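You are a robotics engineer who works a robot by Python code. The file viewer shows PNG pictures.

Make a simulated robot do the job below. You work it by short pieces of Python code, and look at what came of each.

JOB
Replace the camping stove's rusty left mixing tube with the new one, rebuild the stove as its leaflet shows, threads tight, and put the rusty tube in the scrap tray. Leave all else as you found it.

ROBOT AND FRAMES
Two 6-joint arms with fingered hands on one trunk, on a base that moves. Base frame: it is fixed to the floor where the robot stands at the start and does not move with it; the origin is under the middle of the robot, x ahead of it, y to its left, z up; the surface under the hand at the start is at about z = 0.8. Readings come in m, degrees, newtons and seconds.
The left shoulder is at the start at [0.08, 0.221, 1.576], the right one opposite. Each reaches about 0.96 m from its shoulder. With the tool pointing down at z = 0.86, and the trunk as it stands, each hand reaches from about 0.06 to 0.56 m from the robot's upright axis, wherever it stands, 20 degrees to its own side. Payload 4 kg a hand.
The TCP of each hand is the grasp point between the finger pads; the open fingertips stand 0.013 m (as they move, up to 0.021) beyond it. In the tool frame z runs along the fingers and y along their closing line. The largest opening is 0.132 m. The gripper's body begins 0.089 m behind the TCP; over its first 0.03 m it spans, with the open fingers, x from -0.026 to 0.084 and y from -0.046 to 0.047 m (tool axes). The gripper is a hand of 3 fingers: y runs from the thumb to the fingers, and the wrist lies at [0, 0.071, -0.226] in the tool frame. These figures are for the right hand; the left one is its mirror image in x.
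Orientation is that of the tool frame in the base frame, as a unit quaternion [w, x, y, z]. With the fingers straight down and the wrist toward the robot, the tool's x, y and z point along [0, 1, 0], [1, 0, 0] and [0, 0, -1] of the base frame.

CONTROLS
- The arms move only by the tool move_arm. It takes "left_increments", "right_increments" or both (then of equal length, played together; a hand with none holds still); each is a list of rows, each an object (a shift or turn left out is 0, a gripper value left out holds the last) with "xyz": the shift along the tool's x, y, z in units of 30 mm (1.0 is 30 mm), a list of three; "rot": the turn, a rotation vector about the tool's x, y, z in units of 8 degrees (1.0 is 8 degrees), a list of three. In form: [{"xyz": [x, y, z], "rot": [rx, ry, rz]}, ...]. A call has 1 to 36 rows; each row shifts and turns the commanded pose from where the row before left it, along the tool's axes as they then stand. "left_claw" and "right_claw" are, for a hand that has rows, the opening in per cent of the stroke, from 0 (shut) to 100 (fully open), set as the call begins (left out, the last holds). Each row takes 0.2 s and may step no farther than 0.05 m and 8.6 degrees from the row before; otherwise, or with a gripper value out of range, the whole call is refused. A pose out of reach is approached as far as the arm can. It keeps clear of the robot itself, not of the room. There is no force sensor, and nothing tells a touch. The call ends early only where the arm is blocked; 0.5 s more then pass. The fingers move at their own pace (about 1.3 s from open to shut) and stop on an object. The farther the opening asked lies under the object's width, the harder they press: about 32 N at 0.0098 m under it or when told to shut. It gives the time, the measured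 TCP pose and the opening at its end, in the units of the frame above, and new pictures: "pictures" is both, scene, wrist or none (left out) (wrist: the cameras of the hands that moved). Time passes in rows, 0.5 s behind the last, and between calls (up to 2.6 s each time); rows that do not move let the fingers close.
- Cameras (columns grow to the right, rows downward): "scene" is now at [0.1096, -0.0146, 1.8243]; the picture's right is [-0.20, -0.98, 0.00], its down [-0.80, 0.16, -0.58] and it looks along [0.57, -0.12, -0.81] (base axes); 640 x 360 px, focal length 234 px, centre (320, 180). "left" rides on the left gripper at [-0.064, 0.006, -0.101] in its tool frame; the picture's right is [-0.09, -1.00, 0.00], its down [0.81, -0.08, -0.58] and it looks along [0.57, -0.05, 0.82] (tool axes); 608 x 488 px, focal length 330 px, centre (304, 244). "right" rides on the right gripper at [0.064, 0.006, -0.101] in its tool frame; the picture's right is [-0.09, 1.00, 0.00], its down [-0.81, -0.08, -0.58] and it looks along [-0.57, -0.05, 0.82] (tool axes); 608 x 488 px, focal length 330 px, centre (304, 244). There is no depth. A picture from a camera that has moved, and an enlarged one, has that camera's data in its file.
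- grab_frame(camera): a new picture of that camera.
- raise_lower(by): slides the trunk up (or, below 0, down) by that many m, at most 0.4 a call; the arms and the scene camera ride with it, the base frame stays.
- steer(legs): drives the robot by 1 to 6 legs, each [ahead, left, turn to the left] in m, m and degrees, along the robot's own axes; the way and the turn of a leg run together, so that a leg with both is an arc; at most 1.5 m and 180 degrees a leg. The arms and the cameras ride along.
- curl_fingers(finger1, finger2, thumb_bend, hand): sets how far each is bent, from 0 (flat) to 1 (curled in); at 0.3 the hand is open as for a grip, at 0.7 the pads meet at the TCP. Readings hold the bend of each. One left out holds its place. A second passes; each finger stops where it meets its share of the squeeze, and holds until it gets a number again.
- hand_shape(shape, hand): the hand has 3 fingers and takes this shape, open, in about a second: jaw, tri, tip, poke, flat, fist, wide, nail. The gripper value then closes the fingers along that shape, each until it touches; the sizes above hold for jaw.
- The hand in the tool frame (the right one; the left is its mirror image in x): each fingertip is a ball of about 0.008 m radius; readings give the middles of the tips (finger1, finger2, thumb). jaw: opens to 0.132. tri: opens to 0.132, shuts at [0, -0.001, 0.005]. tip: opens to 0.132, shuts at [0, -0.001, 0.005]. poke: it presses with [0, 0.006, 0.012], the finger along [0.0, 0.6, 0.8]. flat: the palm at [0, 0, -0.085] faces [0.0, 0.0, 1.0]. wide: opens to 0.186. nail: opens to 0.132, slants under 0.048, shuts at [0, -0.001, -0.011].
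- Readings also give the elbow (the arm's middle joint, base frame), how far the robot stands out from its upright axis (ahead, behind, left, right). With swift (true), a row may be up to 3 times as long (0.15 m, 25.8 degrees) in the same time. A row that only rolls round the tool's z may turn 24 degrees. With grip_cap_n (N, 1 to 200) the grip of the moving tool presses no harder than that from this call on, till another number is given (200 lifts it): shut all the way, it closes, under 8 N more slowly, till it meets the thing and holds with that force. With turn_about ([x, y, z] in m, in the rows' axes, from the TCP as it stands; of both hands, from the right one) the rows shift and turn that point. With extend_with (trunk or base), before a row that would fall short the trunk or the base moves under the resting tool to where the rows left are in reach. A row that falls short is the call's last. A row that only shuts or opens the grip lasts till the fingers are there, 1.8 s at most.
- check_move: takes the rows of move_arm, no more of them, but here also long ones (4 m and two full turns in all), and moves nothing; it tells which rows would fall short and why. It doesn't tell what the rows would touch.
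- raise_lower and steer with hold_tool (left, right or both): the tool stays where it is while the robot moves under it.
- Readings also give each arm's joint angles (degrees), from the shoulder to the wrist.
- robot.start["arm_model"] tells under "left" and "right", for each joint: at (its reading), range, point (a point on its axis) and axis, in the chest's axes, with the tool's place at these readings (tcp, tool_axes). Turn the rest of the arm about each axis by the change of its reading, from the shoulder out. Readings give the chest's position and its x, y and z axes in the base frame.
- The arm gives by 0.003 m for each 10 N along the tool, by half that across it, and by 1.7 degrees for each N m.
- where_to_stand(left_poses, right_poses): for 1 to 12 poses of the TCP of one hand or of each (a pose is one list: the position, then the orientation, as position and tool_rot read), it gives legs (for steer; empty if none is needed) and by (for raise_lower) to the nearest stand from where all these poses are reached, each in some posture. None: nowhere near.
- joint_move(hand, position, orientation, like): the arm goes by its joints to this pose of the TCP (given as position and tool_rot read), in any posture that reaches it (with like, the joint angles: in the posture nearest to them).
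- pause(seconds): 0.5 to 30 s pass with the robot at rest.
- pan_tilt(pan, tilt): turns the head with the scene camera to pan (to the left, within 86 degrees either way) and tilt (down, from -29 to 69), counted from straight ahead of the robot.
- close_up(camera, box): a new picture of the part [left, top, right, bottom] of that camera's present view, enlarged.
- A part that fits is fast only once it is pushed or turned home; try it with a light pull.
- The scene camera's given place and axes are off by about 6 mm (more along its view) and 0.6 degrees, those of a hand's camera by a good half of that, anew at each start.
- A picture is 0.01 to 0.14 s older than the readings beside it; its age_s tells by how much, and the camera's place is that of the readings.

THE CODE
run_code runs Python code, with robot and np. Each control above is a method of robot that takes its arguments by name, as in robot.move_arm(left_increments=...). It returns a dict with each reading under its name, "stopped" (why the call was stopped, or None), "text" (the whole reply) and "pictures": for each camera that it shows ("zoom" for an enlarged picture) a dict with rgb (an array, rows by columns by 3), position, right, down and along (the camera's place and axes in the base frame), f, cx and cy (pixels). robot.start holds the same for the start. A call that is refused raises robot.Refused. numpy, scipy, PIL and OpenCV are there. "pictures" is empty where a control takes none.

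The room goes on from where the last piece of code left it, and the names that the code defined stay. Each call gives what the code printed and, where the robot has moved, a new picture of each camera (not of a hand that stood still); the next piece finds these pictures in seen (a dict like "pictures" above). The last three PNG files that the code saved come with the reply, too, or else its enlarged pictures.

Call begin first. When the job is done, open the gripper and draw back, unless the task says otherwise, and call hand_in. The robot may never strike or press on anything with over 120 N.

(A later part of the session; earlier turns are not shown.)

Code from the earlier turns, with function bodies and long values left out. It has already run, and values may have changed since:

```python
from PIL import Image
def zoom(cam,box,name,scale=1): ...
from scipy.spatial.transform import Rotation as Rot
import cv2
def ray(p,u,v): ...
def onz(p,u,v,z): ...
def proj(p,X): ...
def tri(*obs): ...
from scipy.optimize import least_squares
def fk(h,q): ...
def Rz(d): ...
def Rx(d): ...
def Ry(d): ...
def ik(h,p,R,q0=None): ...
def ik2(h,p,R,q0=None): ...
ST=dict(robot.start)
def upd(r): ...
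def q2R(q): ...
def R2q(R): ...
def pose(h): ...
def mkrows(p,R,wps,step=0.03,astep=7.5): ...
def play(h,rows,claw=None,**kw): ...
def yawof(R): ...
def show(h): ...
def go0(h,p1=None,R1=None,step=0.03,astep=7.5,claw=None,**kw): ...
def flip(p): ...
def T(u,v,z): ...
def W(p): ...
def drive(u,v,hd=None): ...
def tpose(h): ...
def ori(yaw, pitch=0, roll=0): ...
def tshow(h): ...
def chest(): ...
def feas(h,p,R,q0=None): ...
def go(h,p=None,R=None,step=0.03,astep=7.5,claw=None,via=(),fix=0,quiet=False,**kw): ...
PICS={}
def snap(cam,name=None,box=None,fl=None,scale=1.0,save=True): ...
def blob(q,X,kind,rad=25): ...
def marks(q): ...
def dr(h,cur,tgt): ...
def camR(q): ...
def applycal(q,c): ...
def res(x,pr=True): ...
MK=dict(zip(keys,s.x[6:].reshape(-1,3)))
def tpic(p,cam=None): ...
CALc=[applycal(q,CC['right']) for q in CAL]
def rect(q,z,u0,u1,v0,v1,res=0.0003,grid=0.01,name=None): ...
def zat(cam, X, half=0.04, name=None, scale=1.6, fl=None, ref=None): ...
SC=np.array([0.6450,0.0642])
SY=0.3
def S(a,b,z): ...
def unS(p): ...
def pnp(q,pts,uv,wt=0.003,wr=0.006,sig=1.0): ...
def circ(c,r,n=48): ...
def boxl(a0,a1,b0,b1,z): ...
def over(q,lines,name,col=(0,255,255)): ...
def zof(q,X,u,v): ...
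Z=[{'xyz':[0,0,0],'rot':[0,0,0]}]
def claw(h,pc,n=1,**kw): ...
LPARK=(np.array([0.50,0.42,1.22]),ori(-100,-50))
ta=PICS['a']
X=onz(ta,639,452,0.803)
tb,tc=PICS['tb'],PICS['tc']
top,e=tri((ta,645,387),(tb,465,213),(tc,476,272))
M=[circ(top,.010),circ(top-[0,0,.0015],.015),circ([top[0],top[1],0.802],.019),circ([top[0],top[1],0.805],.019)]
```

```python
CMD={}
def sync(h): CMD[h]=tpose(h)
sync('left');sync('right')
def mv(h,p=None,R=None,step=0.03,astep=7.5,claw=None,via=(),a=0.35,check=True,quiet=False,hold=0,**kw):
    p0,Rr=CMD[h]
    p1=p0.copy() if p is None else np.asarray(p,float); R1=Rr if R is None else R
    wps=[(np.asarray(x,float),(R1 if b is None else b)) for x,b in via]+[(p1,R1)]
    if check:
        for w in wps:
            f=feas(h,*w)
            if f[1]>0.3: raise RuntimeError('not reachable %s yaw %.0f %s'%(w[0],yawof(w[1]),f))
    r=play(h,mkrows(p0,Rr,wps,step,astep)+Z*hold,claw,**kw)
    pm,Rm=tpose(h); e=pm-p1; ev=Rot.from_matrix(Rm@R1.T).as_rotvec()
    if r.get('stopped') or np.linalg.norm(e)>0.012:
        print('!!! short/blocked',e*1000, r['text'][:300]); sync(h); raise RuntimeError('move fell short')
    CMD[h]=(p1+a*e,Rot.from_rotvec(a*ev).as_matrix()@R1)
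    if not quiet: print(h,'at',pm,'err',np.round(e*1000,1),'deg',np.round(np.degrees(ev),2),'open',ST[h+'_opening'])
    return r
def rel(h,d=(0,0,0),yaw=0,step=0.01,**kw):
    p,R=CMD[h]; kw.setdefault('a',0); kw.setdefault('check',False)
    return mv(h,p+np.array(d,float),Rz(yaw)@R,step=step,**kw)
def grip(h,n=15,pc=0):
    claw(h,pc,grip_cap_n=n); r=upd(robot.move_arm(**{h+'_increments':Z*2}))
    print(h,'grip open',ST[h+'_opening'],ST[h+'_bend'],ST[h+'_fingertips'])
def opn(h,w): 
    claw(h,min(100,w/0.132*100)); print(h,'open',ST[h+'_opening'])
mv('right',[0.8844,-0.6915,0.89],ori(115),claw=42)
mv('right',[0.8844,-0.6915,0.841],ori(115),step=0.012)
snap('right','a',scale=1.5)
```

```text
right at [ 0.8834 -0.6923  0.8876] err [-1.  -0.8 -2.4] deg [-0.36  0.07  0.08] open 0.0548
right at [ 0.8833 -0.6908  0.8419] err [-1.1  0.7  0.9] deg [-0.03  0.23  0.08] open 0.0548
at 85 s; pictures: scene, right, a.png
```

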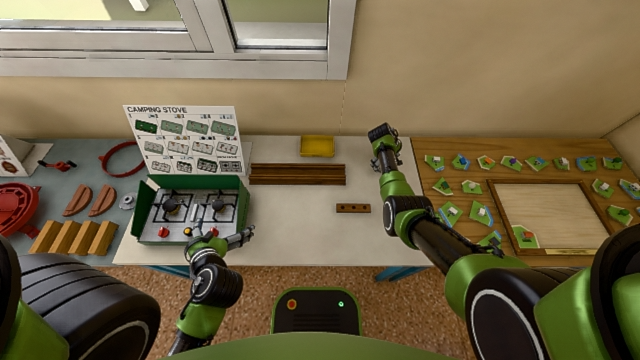

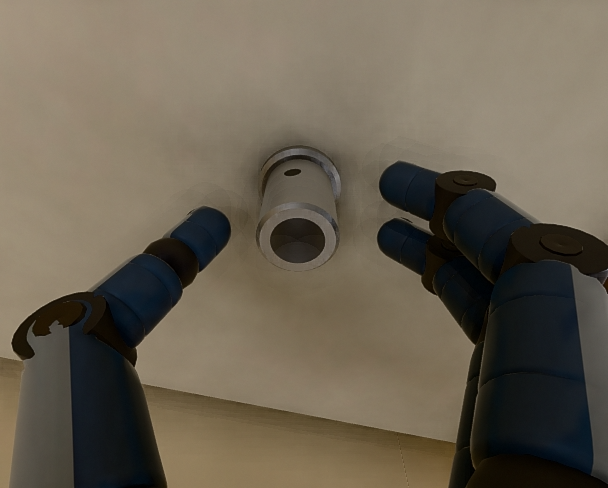

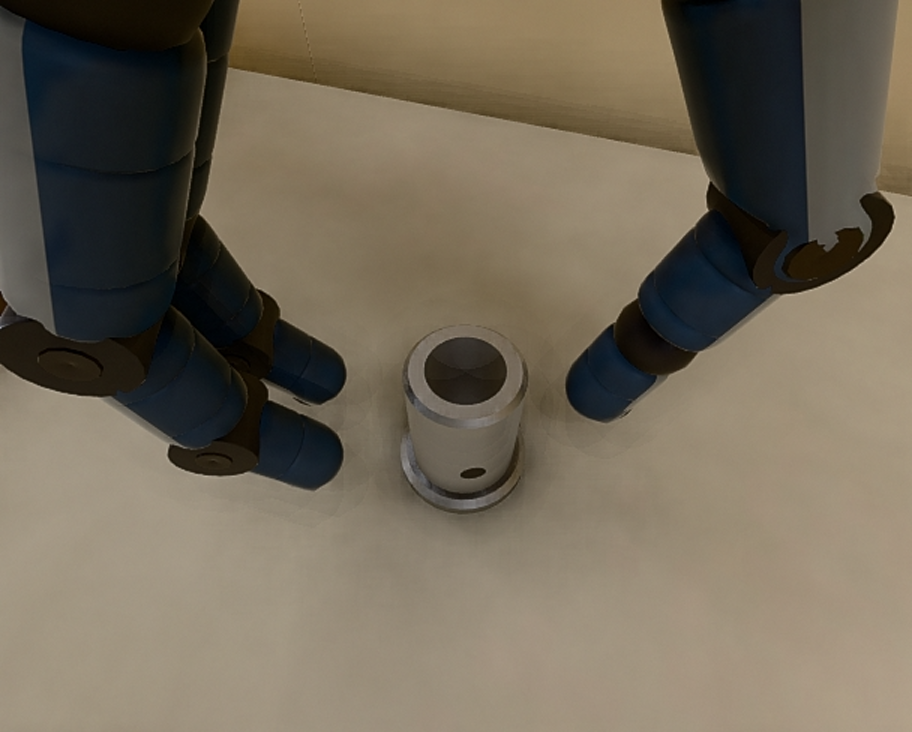

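```python
from scipy.ndimage import map_coordinates, gaussian_filter
def edgefit(q,model,x0,wins=(12,6,3),pol=0,sm=1.2,name=None,prior=None,minG=1.5):
    # model(x) -> (points Nx3, tangents Nx3); searches along image normals
    im=gaussian_filter(q['rgb'].astype(float),(sm,sm,0)); x=np.array(x0,float); H,Wd=im.shape[:2]
    for w in wins:
        P,Tn=model(x); uv=proj(q,P); t=proj(q,P+Tn*1e-4)-uv; t/=np.linalg.norm(t,axis=1)[:,None]; n=np.stack([t[:,1],-t[:,0]],1)
        s=np.arange(-w-1,w+1.01,0.5); pp=uv[:,None,:]+s[None,:,None]*n[:,None,:]
        val=np.stack([map_coordinates(im[...,c],[pp[...,1],pp[...,0]],order=1,mode='nearest') for c in range(3)],-1)
        g=(val[:,2:]-val[:,:-2]); g=np.linalg.norm(g,axis=-1) if pol==0 else np.maximum(pol*g.sum(-1)/1.7,0)
        ss=s[1:-1]; k=np.clip((g*np.exp(-.5*(ss/(1.3*w))**2)).argmax(1),1,len(ss)-2); i=np.arange(len(k))
        a,b,c=g[i,k-1],g[i,k],g[i,k+1]; d=ss[k]+0.5*np.clip(0.5*(a-c)/np.minimum(a-2*b+c,-1e-6),-1,1)
        ok=(b>minG)&(uv[:,0]>2)&(uv[:,0]<Wd-3)&(uv[:,1]>2)&(uv[:,1]<H-3); tg=uv+d[:,None]*n
        def f(y):
            r=((proj(q,model(y)[0])-tg)*n).sum(1)[ok]
            return r if prior is None else np.r_[r,(y-np.array(x0))/np.array(prior)]
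        sol=least_squares(f,x,x_scale=0.001,loss='cauchy',f_scale=1.0); x=sol.x
    rr=sol.fun[:ok.sum()]
    if name:
        o=q['rgb'].copy()
        for p_ in proj(q,model(x)[0]): cv2.circle(o,(int(round(p_[0])),int(round(p_[1]))),1,(0,255,255),-1)
        Image.fromarray(o).save(name+'.png')
    return x,(round(float(np.median(np.abs(rr))),2),round(float(np.mean(np.abs(rr)<1.5)*ok.mean()),2))
def arc(c,r,a0=0,a1=360,n=72):
    t=np.radians(np.linspace(a0,a1,n,endpoint=(a1-a0<360))); 
    return np.array(c)+r*np.stack([np.cos(t),np.sin(t),0*t],-1),np.stack([-np.sin(t),np.cos(t),0*t],-1)
def cat(*L): return np.vstack([l[0] for l in L]),np.vstack([l[1] for l in L])
def fitc(q,c,r,free='xy',a=(0,360),**kw):
    base=np.r_[c,r]; ii=['xyzr'.index(k) for k in free]
    def full(x): b=base.copy(); b[ii]=x; return b
    x,e=edgefit(q,lambda x:arc(full(x)[:3],full(x)[3],*a),base[ii],**kw); return full(x),e
MOUNT={}
def toolcam(q):
    # the same picture with its camera given in the tool frame (fixed mount, no reading noise)
    h=q['cam']; Rm,pm=MOUNT[h]; o=dict(q); o['position']=pm.copy(); Rn=Rm*(np.array([-1,-1,1]) if q.get('fl') else 1); o['right'],o['down'],o['along']=Rn.T; return o
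Rs=Rot.from_matrix([q['hR'].T@camR(q) for q in CALc]).mean().as_matrix(); ps=np.mean([q['hR'].T@(q['position']-q['hp']) for q in CALc],0); MOUNT['right']=(Rs,ps); print(ps,Rs.T)
def camtcp(q):
    Rm,pm=MOUNT[q['cam']]; R=camR(q)@Rm.T; return q['position']-R@pm,R
def intool(q,X):
    p,R=camtcp(q); return R.T@(np.asarray(X)-p)
q=PICS['a']; X=onz(q,465,370,0.849)
c,e=fitc(q,X,0.0095,'xyr'); print(c,e,intool(q,c[:3]))
for qq,uv in((tb,(465,213)),(tc,(476,272))): print(fitc(qq,onz(qq,*uv,0.849),0.0095,'xyr'))
grip('right',12)
q=snap('right','b',scale=1.5); c,e=fitc(q,onz(q,455,370,0.849),0.0095,'xyr',name='b',wins=(20,8,3)); print(c,e,intool(q,c[:3]))
```

```text
[ 0.0637  0.0075 -0.101 ] [[-0.0924  0.9957  0.0044]
 [-0.8138 -0.073  -0.5766]
 [-0.5738 -0.0568  0.817 ]]
[ 0.8834 -0.6919  0.849   0.0094] (0.08, 1.0) [-0.0005 -0.0011 -0.008 ]
(array([ 0.886 , -0.6903,  0.849 ,  0.0096]), (0.12, 1.0))
(array([ 0.8839, -0.6912,  0.849 ,  0.0096]), (0.12, 1.0))
right grip open 0.0216 [0.66, 0.64, 0.62] [[0.0121, 0.015, 0.005], [-0.0123, 0.0179, 0.0058], [0.0008, -0.0197, 0.0041]]
[ 0.8874 -0.6877  0.849   0.0096] (0.34, 1.0) [-0.0036  0.0016 -0.006 ]
at 89 s; pictures: scene, right, b.png
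```

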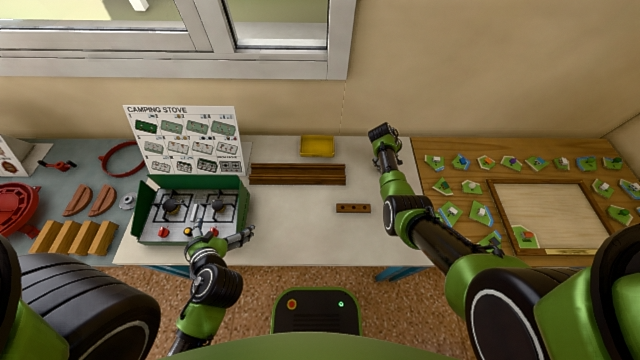

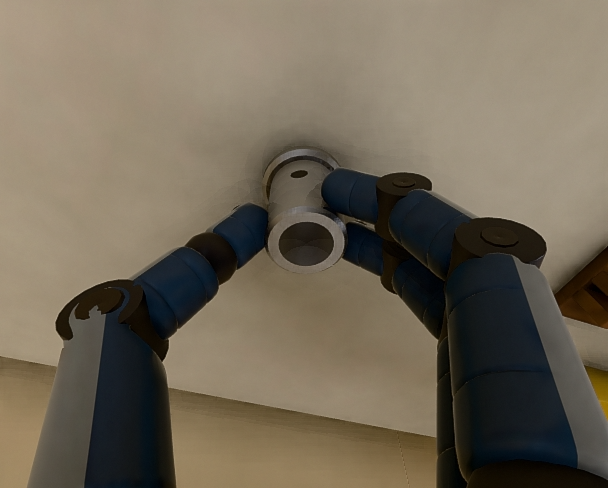

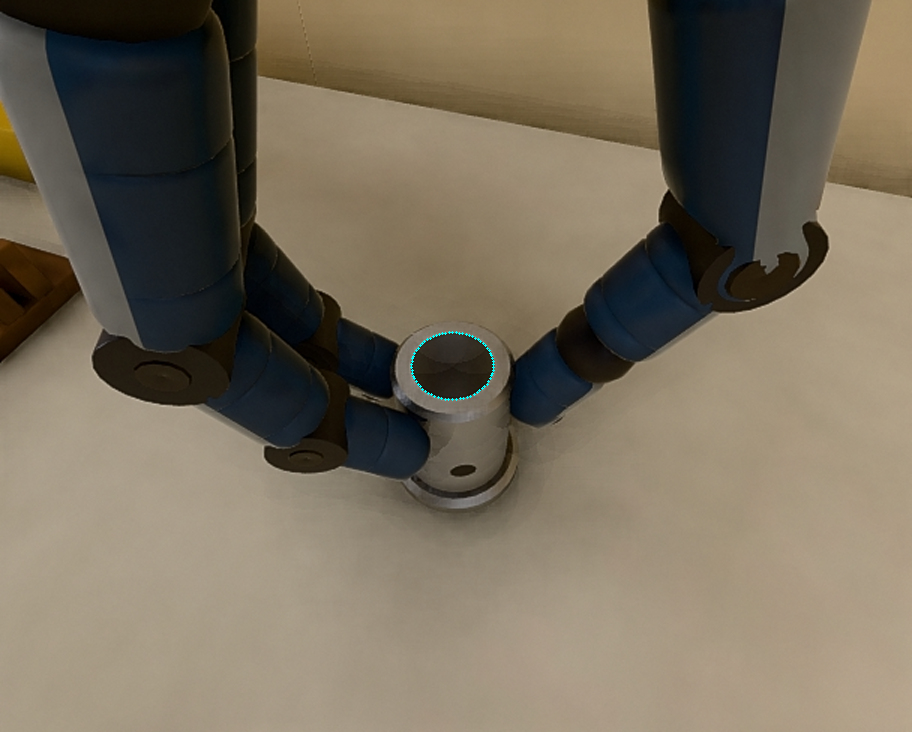

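```python
rel('right',[0,0,0.02],step=0.008)
q=snap('right','a',scale=1.5); c,e=fitc(q,onz(q,453,366,0.869),0.0095,'xyz',wins=(20,8,3)); print(c,e,intool(q,c[:3]))
mv('right',[0.66,-0.75,0.93],ori(110),via=[([0.86,-0.69,0.92],None)])
r=upd(robot.raise_lower(by=0.125)); print(chest(),ST['trunk travel left (down, up)'])
r=upd(robot.steer(legs=[[-0.04,0,0],[0.0,0.52,0.0]])); print(chest()); sync('left');sync('right'); tshow('left');tshow('right')
```

```text
right at [ 0.8868 -0.6927  0.8622] err [ 2.7 -1.4  0.9] deg [0.09 0.16 0.05] open 0.0216
[ 0.8857 -0.6893  0.869   0.0095] (0.31, 1.0) [-0.0027  0.0017 -0.0072]
right at [ 0.6574 -0.7479  0.9301] err [-2.6  2.1  0.1] deg [ 0.03 -0.34 -0.07] open 0.0211
(array([ 0.2116, -0.4016,  1.5808]), array([[ 1.    , -0.0035,  0.0005],
       [ 0.0035,  1.    ,  0.    ],
       [-0.0005,  0.    ,  1.    ]])) [-0.833, 0.007]
(array([0.1694, 0.1228, 1.579 ]), array([[ 1.    , -0.0048,  0.0006],
       [ 0.0048,  1.    ,  0.0009],
       [-0.0006, -0.0009,  1.    ]]))
left [0.4906 0.3873 1.1643] yaw -98.66 z [ 0.7161  0.0003 -0.698 ] open 0.1321 q [-21.0, -51.2, 0.0, 146.9, -60.0, -70.5, -55.8]
right [ 0.6175 -0.224   1.0558] yaw 109.93 z [ 0.004   0.0003 -1.    ] open 0.0211 q [10.1, -4.0, 0.0, 113.5, -33.9, -87.1, -124.9]
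at 99 s; pictures: scene, right, left, a.png
```

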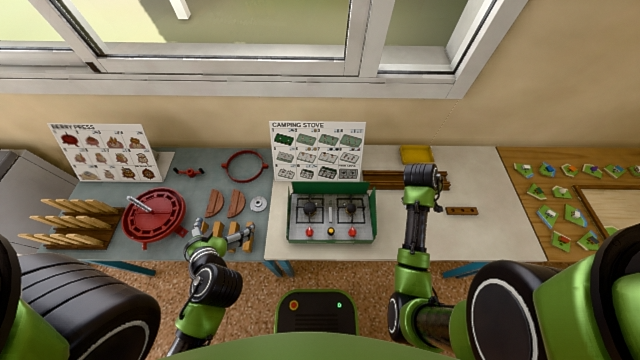

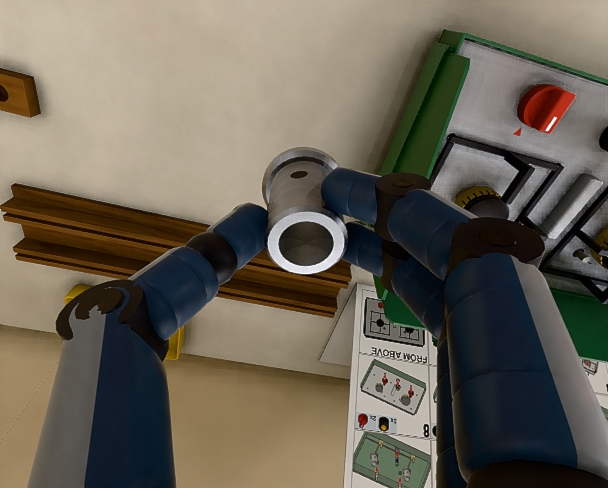

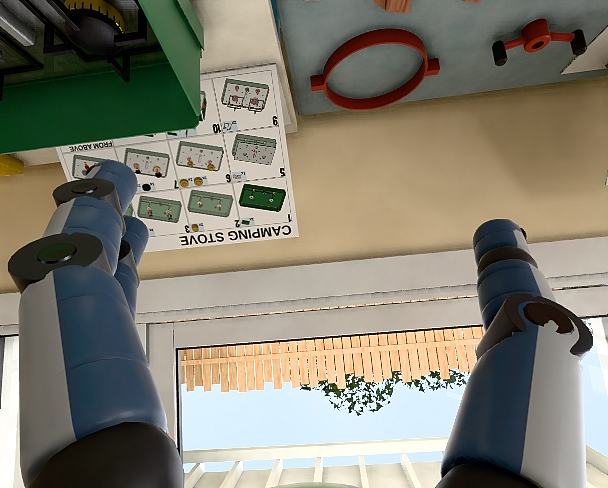

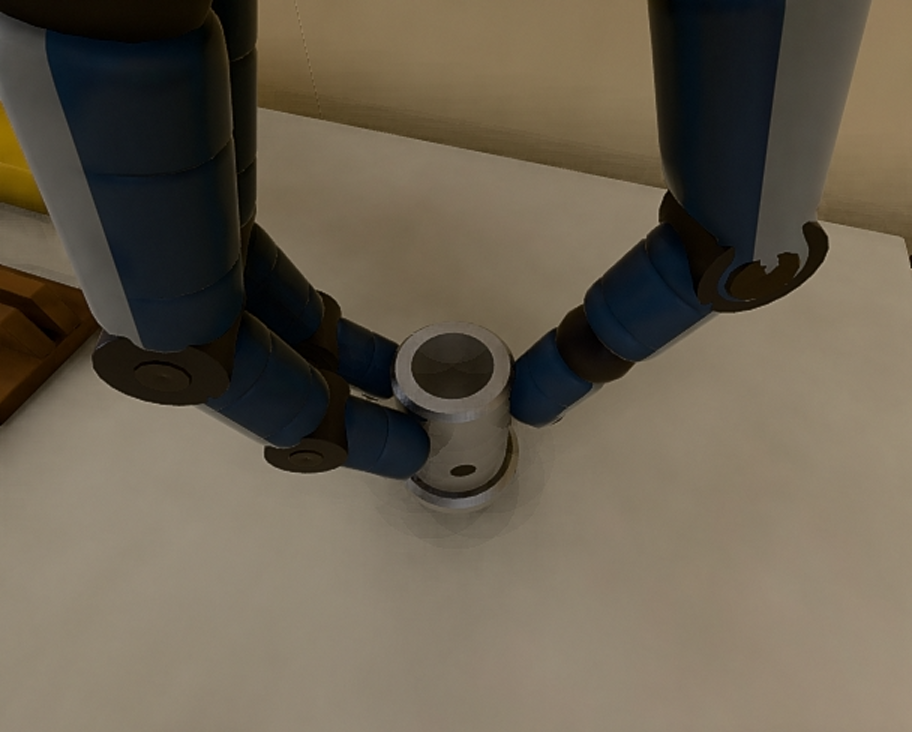

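```python
q=tpic(seen['right'],'right')
print('rail front',onz(q,14,184,.803),onz(q,350,262,.803),'block',onz(q,27,75,.815),onz(q,37,116,.815))
print('knob R stripe',onz(q,553,125,.8805),MK['wR'])
for name,(u,v,z,y) in dict(supA=(0.69,-0.22,0.85,90),supB=(0.69,-0.36,0.85,90),hA=(0.61,-0.21,0.82,90),hB=(0.61,-0.31,0.82,90),cA=(0.61,-0.41,0.815,90),cB=(0.53,-0.42,0.815,90),kA=(0.53,-0.20,0.83,90),kB=(0.53,-0.27,0.83,90),ig=(0.53,-0.34,0.82,90),tube=(0.53,-0.51,0.84,90),tube2=(0.61,-0.50,0.84,90)).items():
    print(name,[feas('right',[u,v,z],ori(yy)) for yy in (90,110)])
for z in (0.86,0.9,0.93,0.96,0.99): print(z,'L burner',feas('right',S(.025,.09,z),ori(90))[1],feas('right',S(.025,.09,z),ori(105))[1],'Lsupp',feas('right',S(-.02,.09,z),ori(90))[1],'L knob',feas('right',S(-.076,.09,z),ori(90))[1],'R knob',feas('right',S(-.076,-.09,z),ori(90))[1],'handle',feas('left',S(0,0,z),ori(-90))[1])
print([(y,feas('right',S(-.073,0,.866),ori(y))[1]) for y in range(-150,211,30)])
```

```text
rail front [ 0.8027 -0.5257  0.803 ] [ 0.8114 -0.107   0.803 ] block [ 0.6692 -0.4775  0.815 ] [ 0.707  -0.4759  0.815 ]
knob R stripe [ 0.5771 -0.0241  0.8805] [ 0.5778 -0.0259  0.8807]
supA [(array([  7.,  16.,  54., -43., -71., -82.]), 0.0), (array([  8.,  11.,  60., -42., -58., -99.]), 0.0)]
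supB [(array([ 24.,  24.,  41., -45., -57., -90.]), 0.0), (array([  25.,   19.,   49.,  -40.,  -45., -112.]), 0.0)]
hA [(array([  7.,   4.,  64., -43., -69., -80.]), 0.0), (array([  8.,  -0.,  69., -43., -56., -97.]), 0.0)]
hB [(array([ 22.,   8.,  59., -44., -59., -90.]), 0.0), (array([  24.,    4.,   64.,  -41.,  -46., -110.]), 0.0)]
cA [(array([ 34.,  18.,  44., -46., -48., -96.]), 0.0), (array([  36.,   14.,   50.,  -39.,  -35., -120.]), 0.0)]
cB [(array([  42.,    6.,   60.,  -42.,  -46., -107.]), 0.0), (array([  45.,    4.,   63.,  -30.,  -34., -135.]), 0.0)]
kA [(array([  7., -10.,  81., -42., -72., -82.]), 0.0), (array([  8., -13.,  84., -42., -57., -98.]), 0.0)]
kB [(array([ 20.,  -7.,  78., -43., -63., -92.]), 0.0), (array([  22.,  -11.,   81.,  -39.,  -49., -111.]), 0.0)]
ig [(array([  31.,   -2.,   71.,  -43.,  -54., -100.]), 0.0), (array([  34.,   -5.,   74.,  -35.,  -41., -123.]), 0.0)]
tube [(array([  51.,   16.,   51.,  -38.,  -42., -117.]), 0.0), (array([  53.,   14.,   55.,  -21.,  -32., -149.]), 0.0)]
tube2 [(array([  43.,   29.,   31.,  -47.,  -41., -101.]), 0.0), (array([  45.,   24.,   39.,  -33.,  -30., -131.]), 0.0)]
0.86 L burner 0.37 0.0 Lsupp 0.0 L knob 0.0 R knob 0.0 handle 0.34
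0.9 L burner 0.0 0.0 Lsupp 0.0 L knob 0.0 R knob 0.0 handle 0.0
0.93 L burner 0.0 0.0 Lsupp 0.0 L knob 0.0 R knob 0.0 handle 0.0
0.96 L burner 0.0 0.0 Lsupp 0.0 L knob 0.99 R knob 0.0 handle 0.0
0.99 L burner 0.0 0.0 Lsupp 0.9 L knob 2.59 R knob 0.0 handle 0.0
[(-150, 0.13), (-120, 0.0), (-90, 0.0), (-60, 0.0), (-30, 0.0), (0, 0.0), (30, 0.0), (60, 0.0), (90, 0.0), (120, 0.0), (150, 0.0), (180, 0.0), (210, 0.13)]
at 99 s; pictures: none, as the robot has not moved
```

```python
r=upd(robot.raise_lower(by=-0.035)); sync('left');sync('right'); print(chest()[0])
PARK={'new':(np.array([0.535,-0.51,0.8405]),100)}
mv('right',[0.535,-0.51,0.90],ori(100))
mv('right',[0.535,-0.51,0.852],ori(100),step=0.015)
rel('right',[0,0,-0.0115],step=0.003)
snap('right','a',scale=1.5)
opn('right',0.055)
snap('right','b',scale=1.5)
rel('right',[0,0,0.06],step=0.02)
```

```text
[0.1691 0.1207 1.5453]
right at [ 0.5377 -0.5112  0.8986] err [ 2.7 -1.2 -1.4] deg [-0.11  0.11 -0.16] open 0.0212
right at [ 0.5341 -0.5083  0.8524] err [-0.9  1.7  0.4] deg [-0.11  0.11 -0.16] open 0.0212
right at [ 0.5351 -0.5095  0.8403] err [ 0.4 -0.1 -0.3] deg [-0.07  0.07 -0.11] open 0.0212
right open 0.0542
right at [ 0.5368 -0.5087  0.9018] err [2.1 0.7 1.2] deg [-0.19 -0.04 -0.11] open 0.0543
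at 108 s; pictures: scene, right, left, a.png, b.png
```

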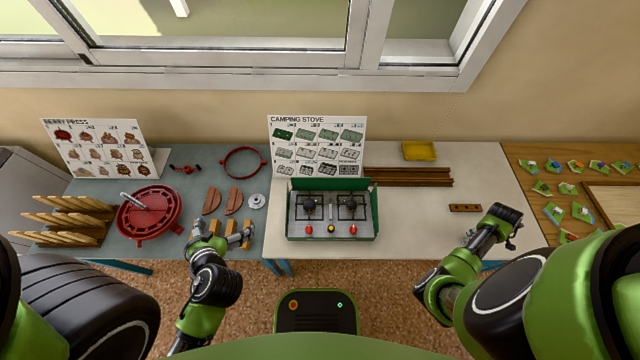

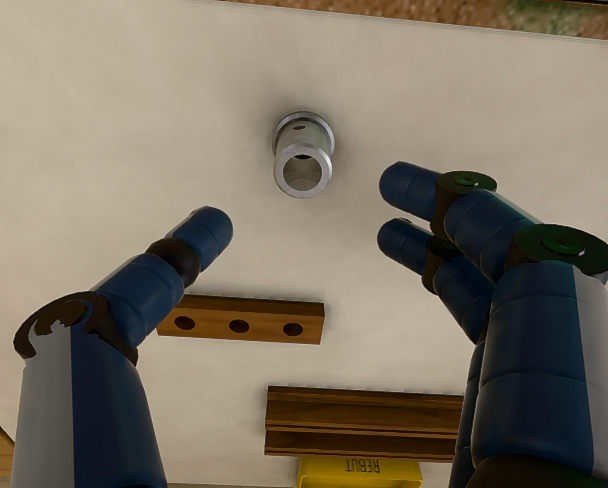

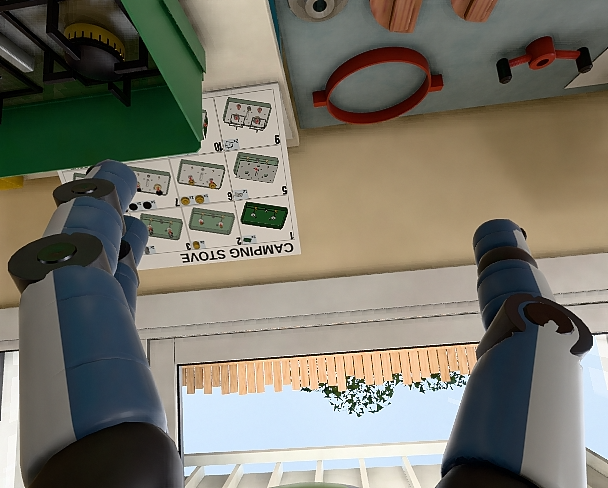

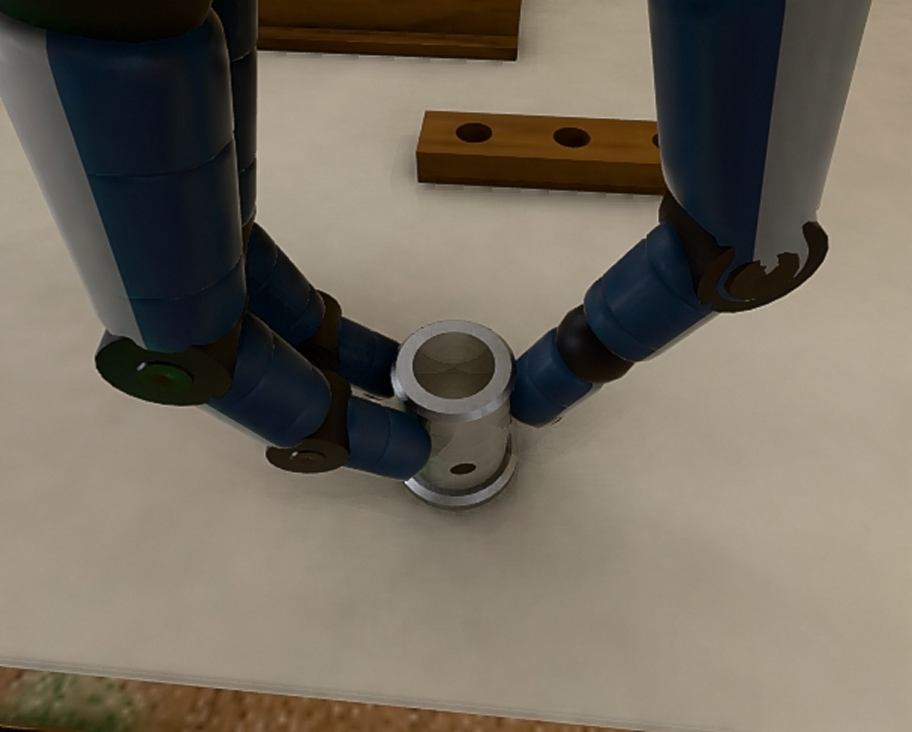

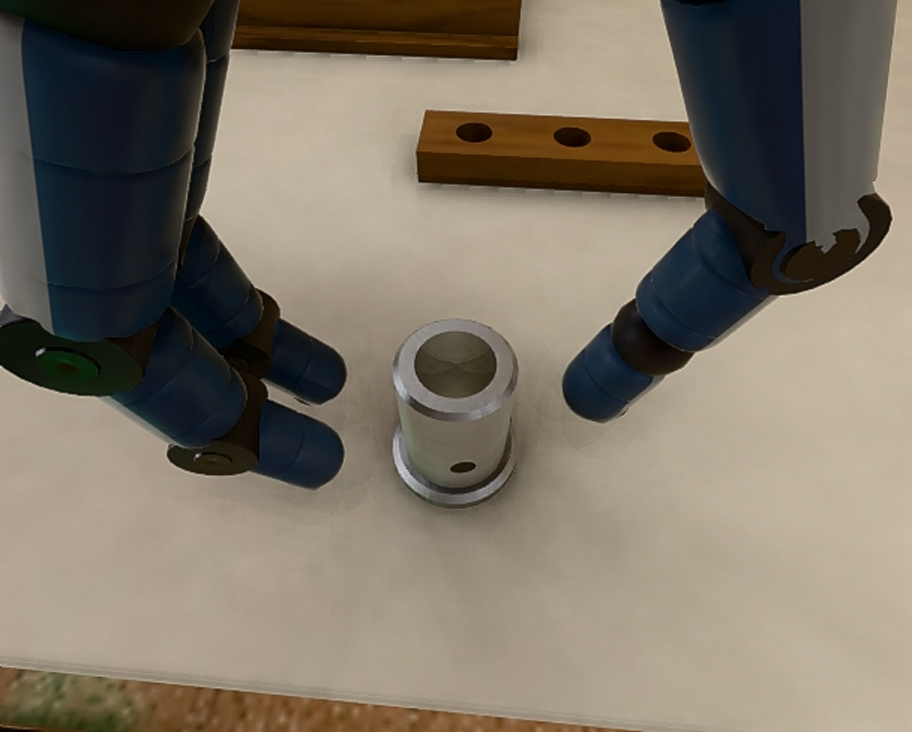

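```python
mv('right',[0.58,-0.02,1.01],ori(115),via=[([0.56,-0.40,1.0],ori(110))],claw=100)
LOC=[]
for p,R in [([0.58,-0.02,1.01],ori(120)),([0.58,0.03,0.99],ori(150)),([0.55,0.08,0.96],ori(110)),([0.60,0.0,1.01],ori(180)),([0.56,0.05,0.99],ori(120))]:
    mv('right',p,R,quiet=True); LOC.append(snap('right',scale=2))
F={k:(MK[k],) for k in MK}
def seg(a,b,n=30):
    a=np.array(a);b=np.array(b); t=np.linspace(0,1,n)[:,None]; return a+(b-a)*t,np.tile((b-a)/np.linalg.norm(b-a),(n,1))
O2=[(i,k,v[0],v[1]) for i,q in enumerate(LOC) for k,v in marks(q).items() if v]
MKS={k:unS(MK[k]) for k in MK}; print(MKS)
def f(x):
    return np.ravel([proj(LOC[i],Rz(x[3])@MKS[k]+x[:3])-[u,v] for i,k,u,v in O2])
s=least_squares(f,[SC[0],SC[1],0,SY],loss='soft_l1',x_scale=[.001,.001,.001,.3]); print(s.x,len(O2),np.round(s.fun,1))
```

```text
right at [ 0.579  -0.0209  1.0125] err [-1.  -0.9  2.5] deg [ 0.26 -0.2  -0.03] open 0.1311
{'tL': array([-0.0508,  0.0902,  0.8491]), 'tR': array([-0.0507, -0.0898,  0.8509]), 'wL': array([-0.0676,  0.0904,  0.8803]), 'wR': array([-0.0676, -0.0898,  0.8807]), 'Y': array([-0.0723,  0.0002,  0.8735])}
[0.6448 0.0644 0.001  0.4266] 19 [-4.4 -0.6  1.5 -9.2 -2.6  0.1 -4.2 -0.3 -0.8  0.9 -0.9  0.7  0.1  2.5 -0.9  1.1  0.3  0.9 -1.5  0.2  0.4  0.1 -0.5  1.1 -2.2  1.5 -0.9  1.4 -2.   0.2 -0.8
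  1.6  1.5  0.1  5.4  1.1  3.4  0.3]
at 122 s; pictures: scene, right
```

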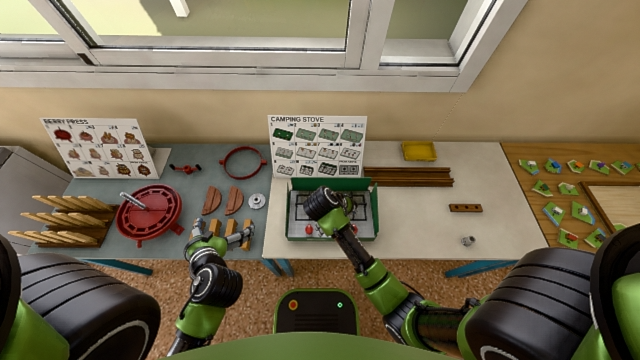

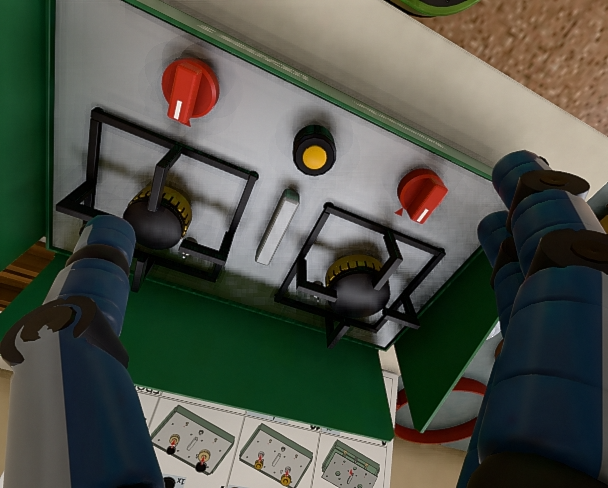

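```python
SC=np.array([0.6449,0.0643]); SY=0.35
RS=ori(90+SY)
mv('right',S(-.018,-.09,0.94),RS,claw=20)
LOBS=(np.array([0.485,0.21,0.895]),Rz(-35)@ori(-90,-35))
mv('left',*LOBS,via=[([0.48,0.32,1.02],ori(-115,-35))])
mv('right',S(-.018,-.09,0.905),RS,step=0.015)
snap('right','a',scale=2); zat('left',S(-.01,-.09,0.885),0.09,'b',2)
```

```text
right at [ 0.6293 -0.0253  0.9395] err [ 1.8  0.5 -0.5] deg [0.15 0.45 0.23] open 0.0511
left at [0.4844 0.2108 0.8931] err [-0.6  0.8 -1.9] deg [0.31 0.09 0.17] open 0.1321
right at [ 0.6275 -0.0266  0.9057] err [ 0.  -0.8  0.7] deg [0.12 0.1  0.12] open 0.0258
at 128 s; pictures: scene, right, left, a.png, b.png
```

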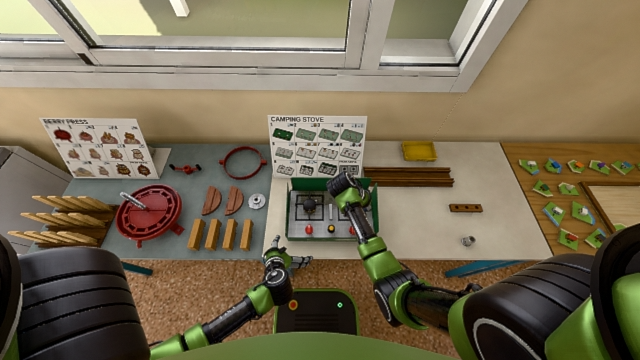

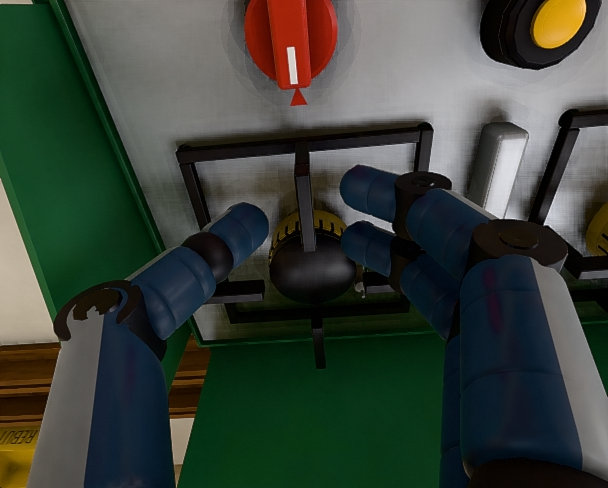

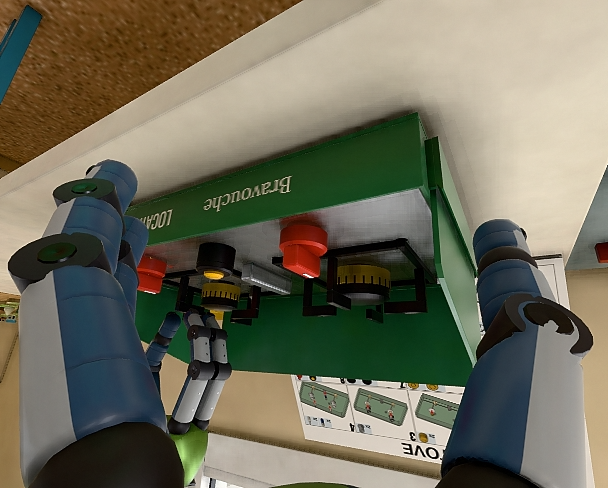

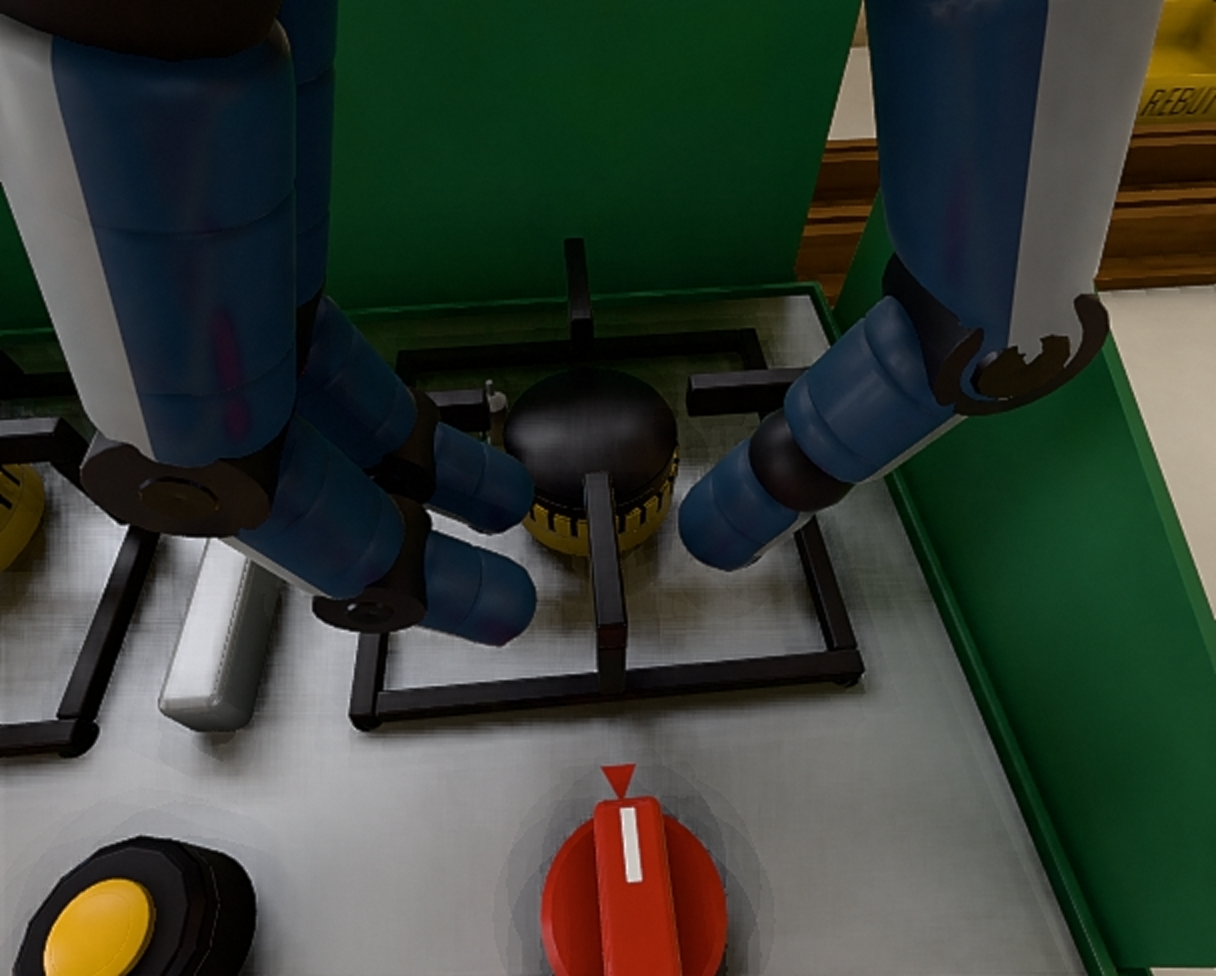

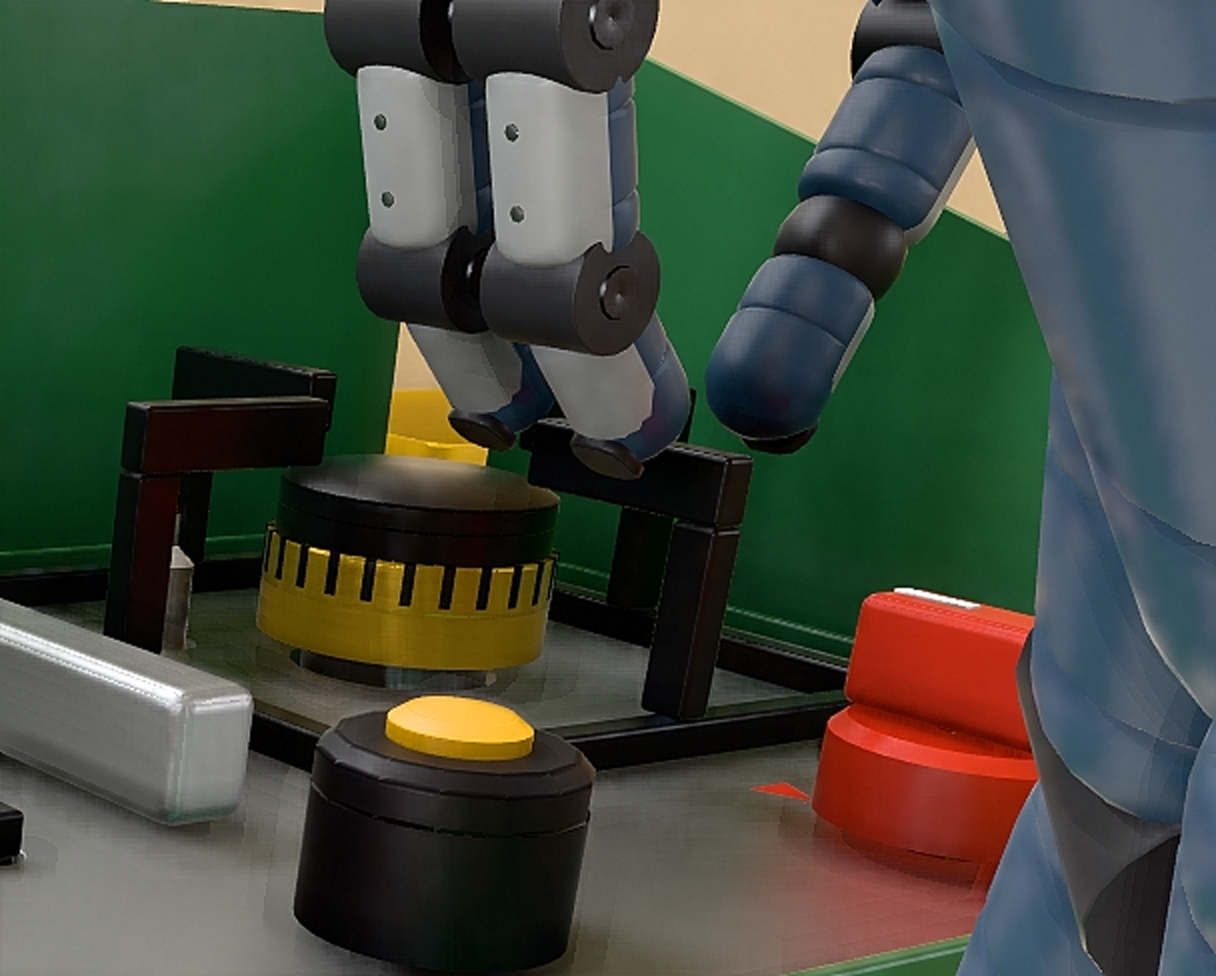

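```python
def both(X,tag,half=0.08,sc=2,rz=None):
    a=snap('right',tag+'_r',scale=sc) if rz is None else zat('right',X,rz,tag+'_r',sc)
    b=zat('left',X,half,tag+'_l',sc); return a,b
mv('right',S(-.018,-.09,0.8925),RS,step=0.006)
snap('right','sR_open',scale=2,save=False)
grip('right',20)
snap('right','sR_grip',scale=2,save=False); zat('left',S(0,-.09,0.875),0.09,'sR_grip_l',2)
rel('right',[0,0,0.004],step=0.002)
both(S(0,-.09,0.875),'sR_4',0.09)
```

```text
right at [ 0.6271 -0.0253  0.8904] err [-0.3  0.6 -2.1] deg [ 0.23 -0.02  0.12] open 0.0258
right grip open 0.0009 [0.7, 0.7, 0.71] [[0.0126, 0.0079, 0.0044], [-0.0114, 0.0097, 0.0053], [0.0006, -0.0089, 0.0036]]
right at [ 0.6261 -0.0258  0.895 ] err [-1.2 -0.2 -0.8] deg [0.05 0.23 0.08] open 0.0009
at 132 s; pictures: scene, right, sR_grip_l.png, sR_4_r.png, sR_4_l.png
```

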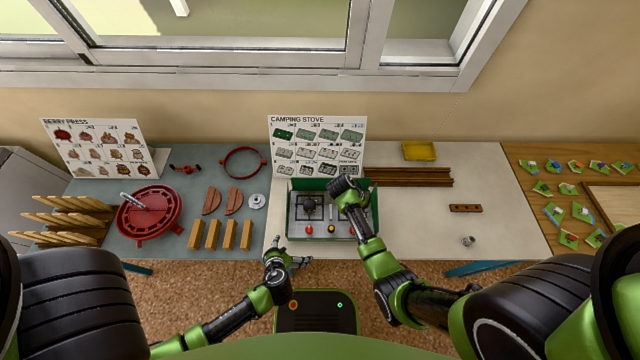

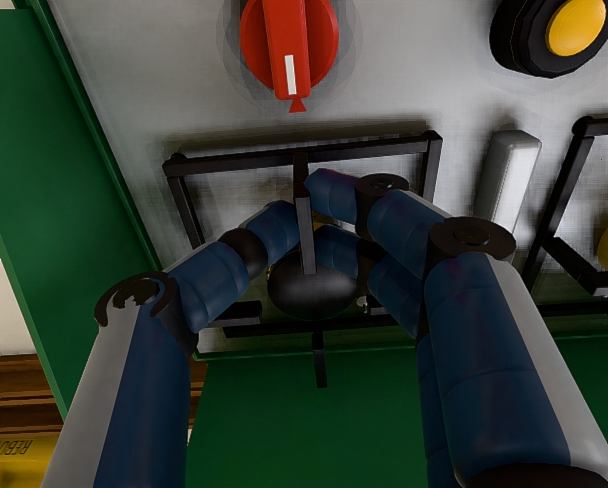

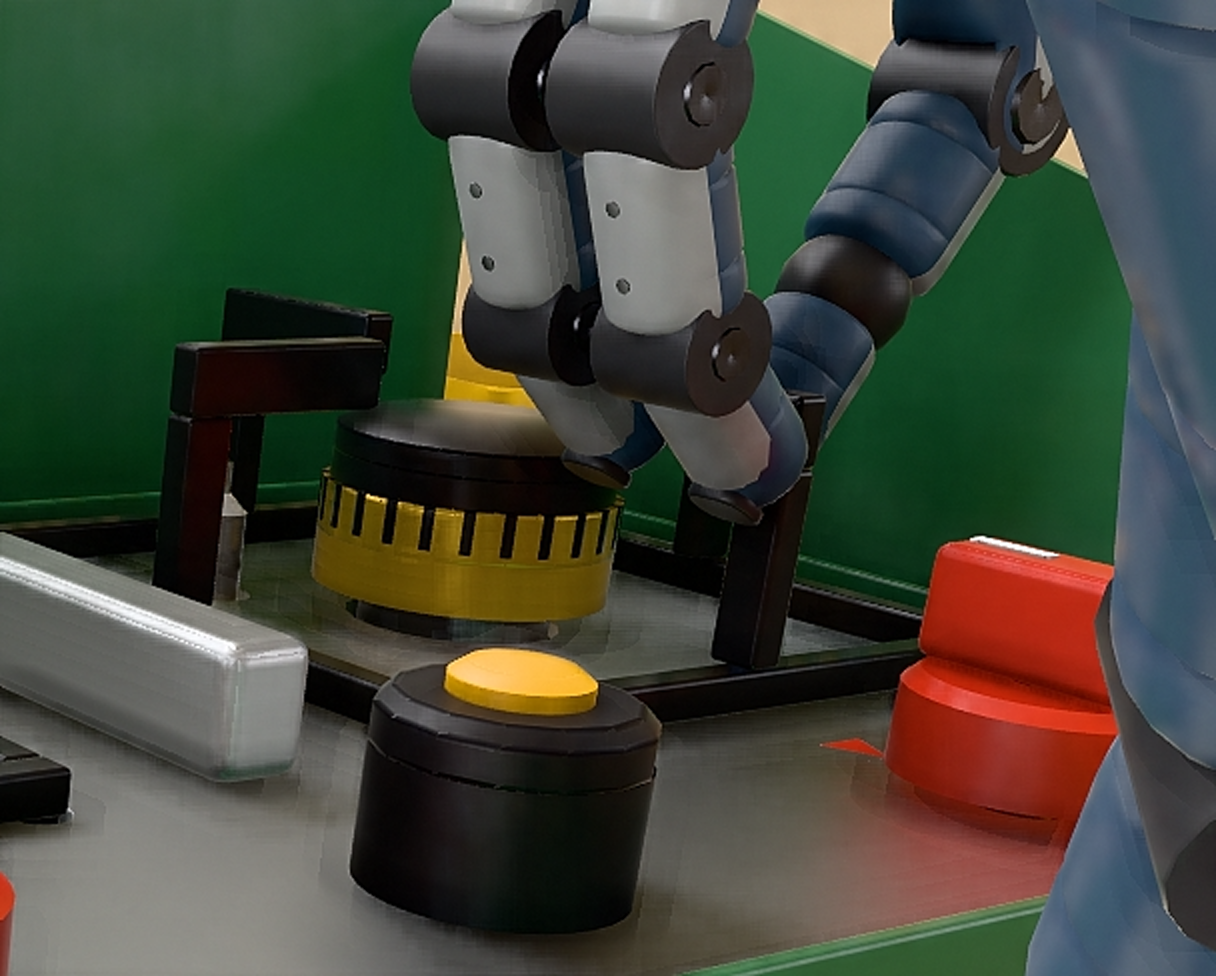

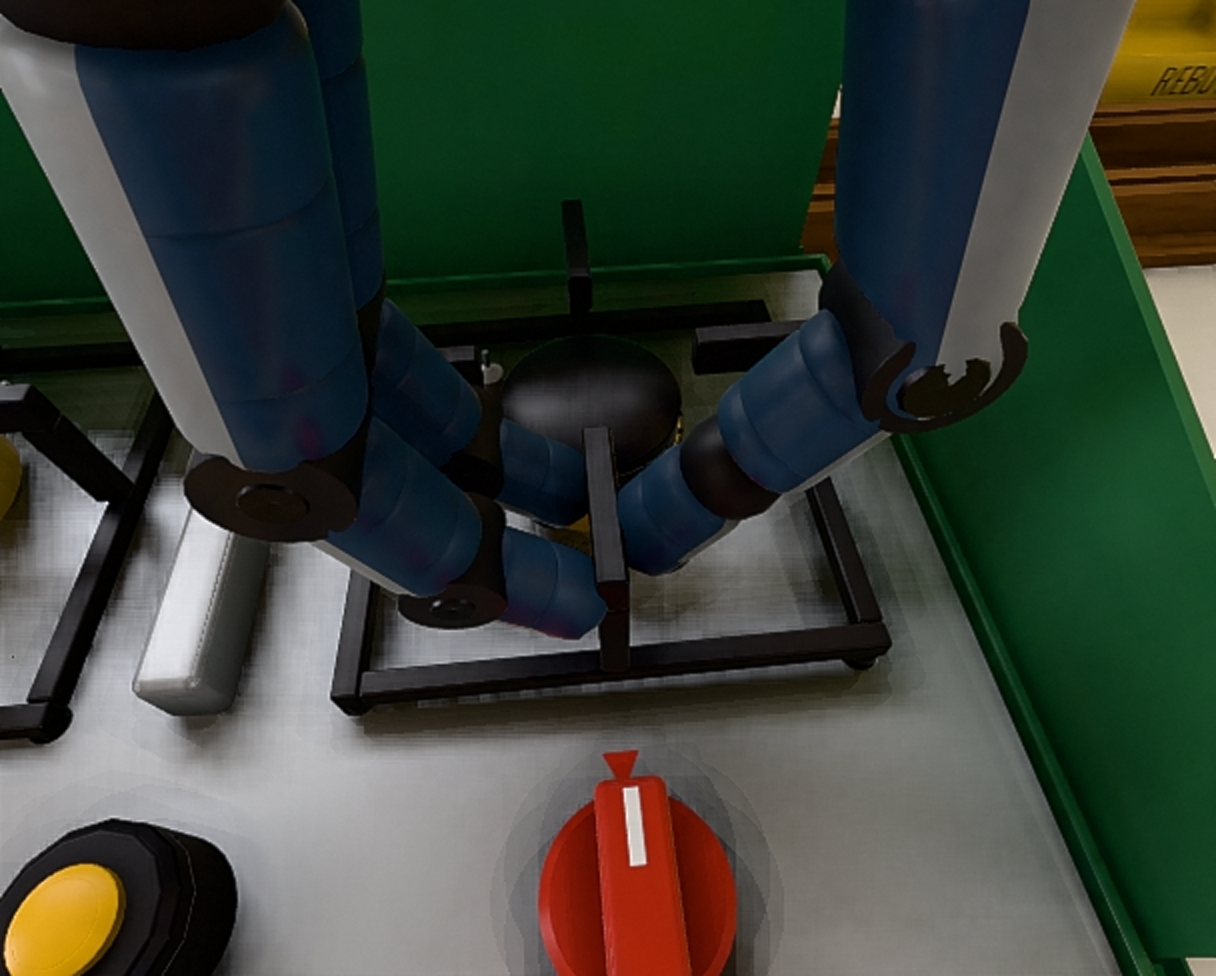

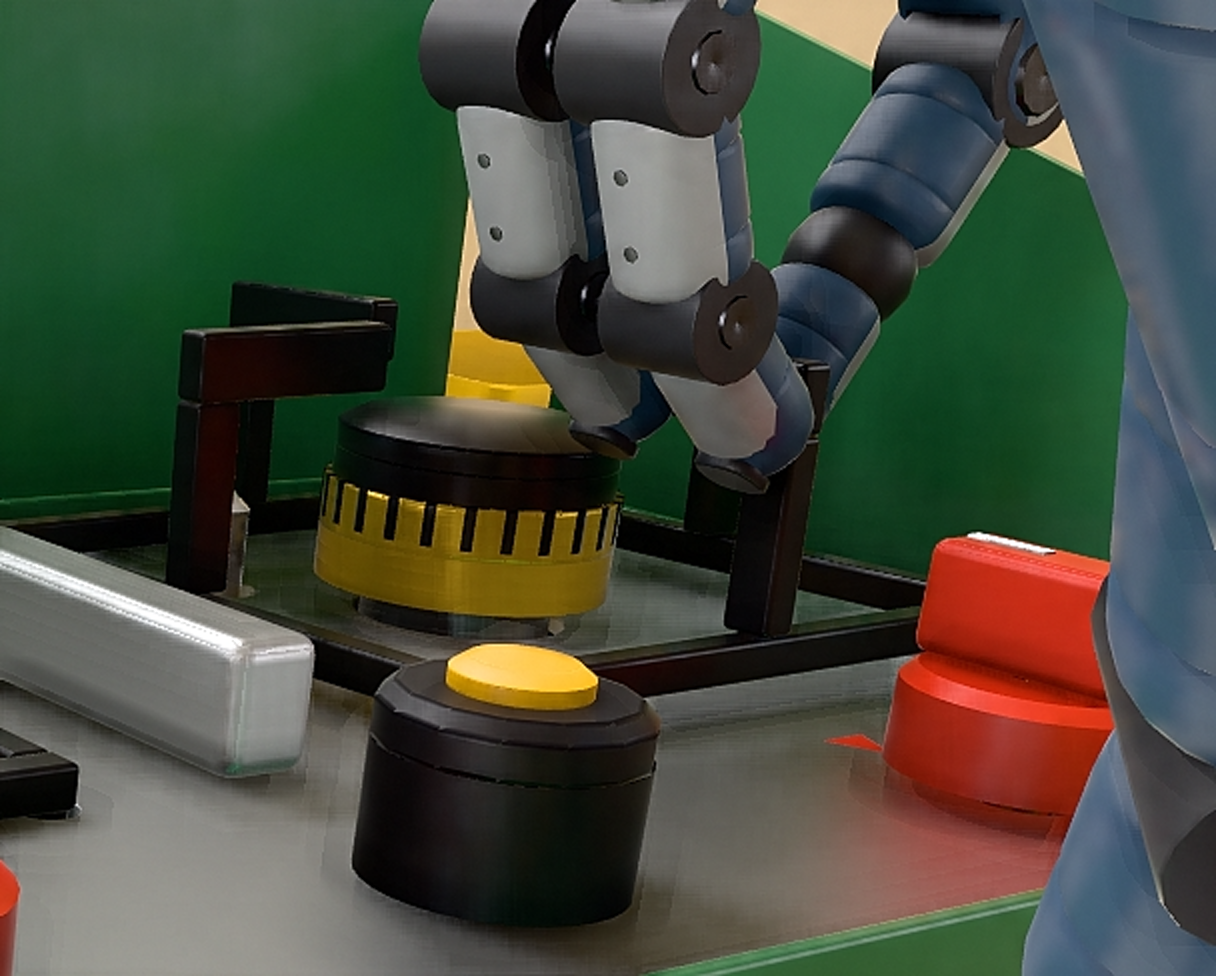

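```python
rel('right',[0,0,0.010],step=0.002)
both(S(0,-.09,0.875),'sR_14',0.1)
print(ST['right_fingertips'])
```

```text
right at [ 0.6254 -0.0253  0.9073] err [-1.9  0.4  1.5] deg [-0.08  0.01  0.08] open 0.0009
[[0.0126, 0.0079, 0.0044], [-0.0114, 0.0097, 0.0053], [0.0006, -0.0089, 0.0036]]
at 134 s; pictures: scene, right, sR_14_r.png, sR_14_l.png
```

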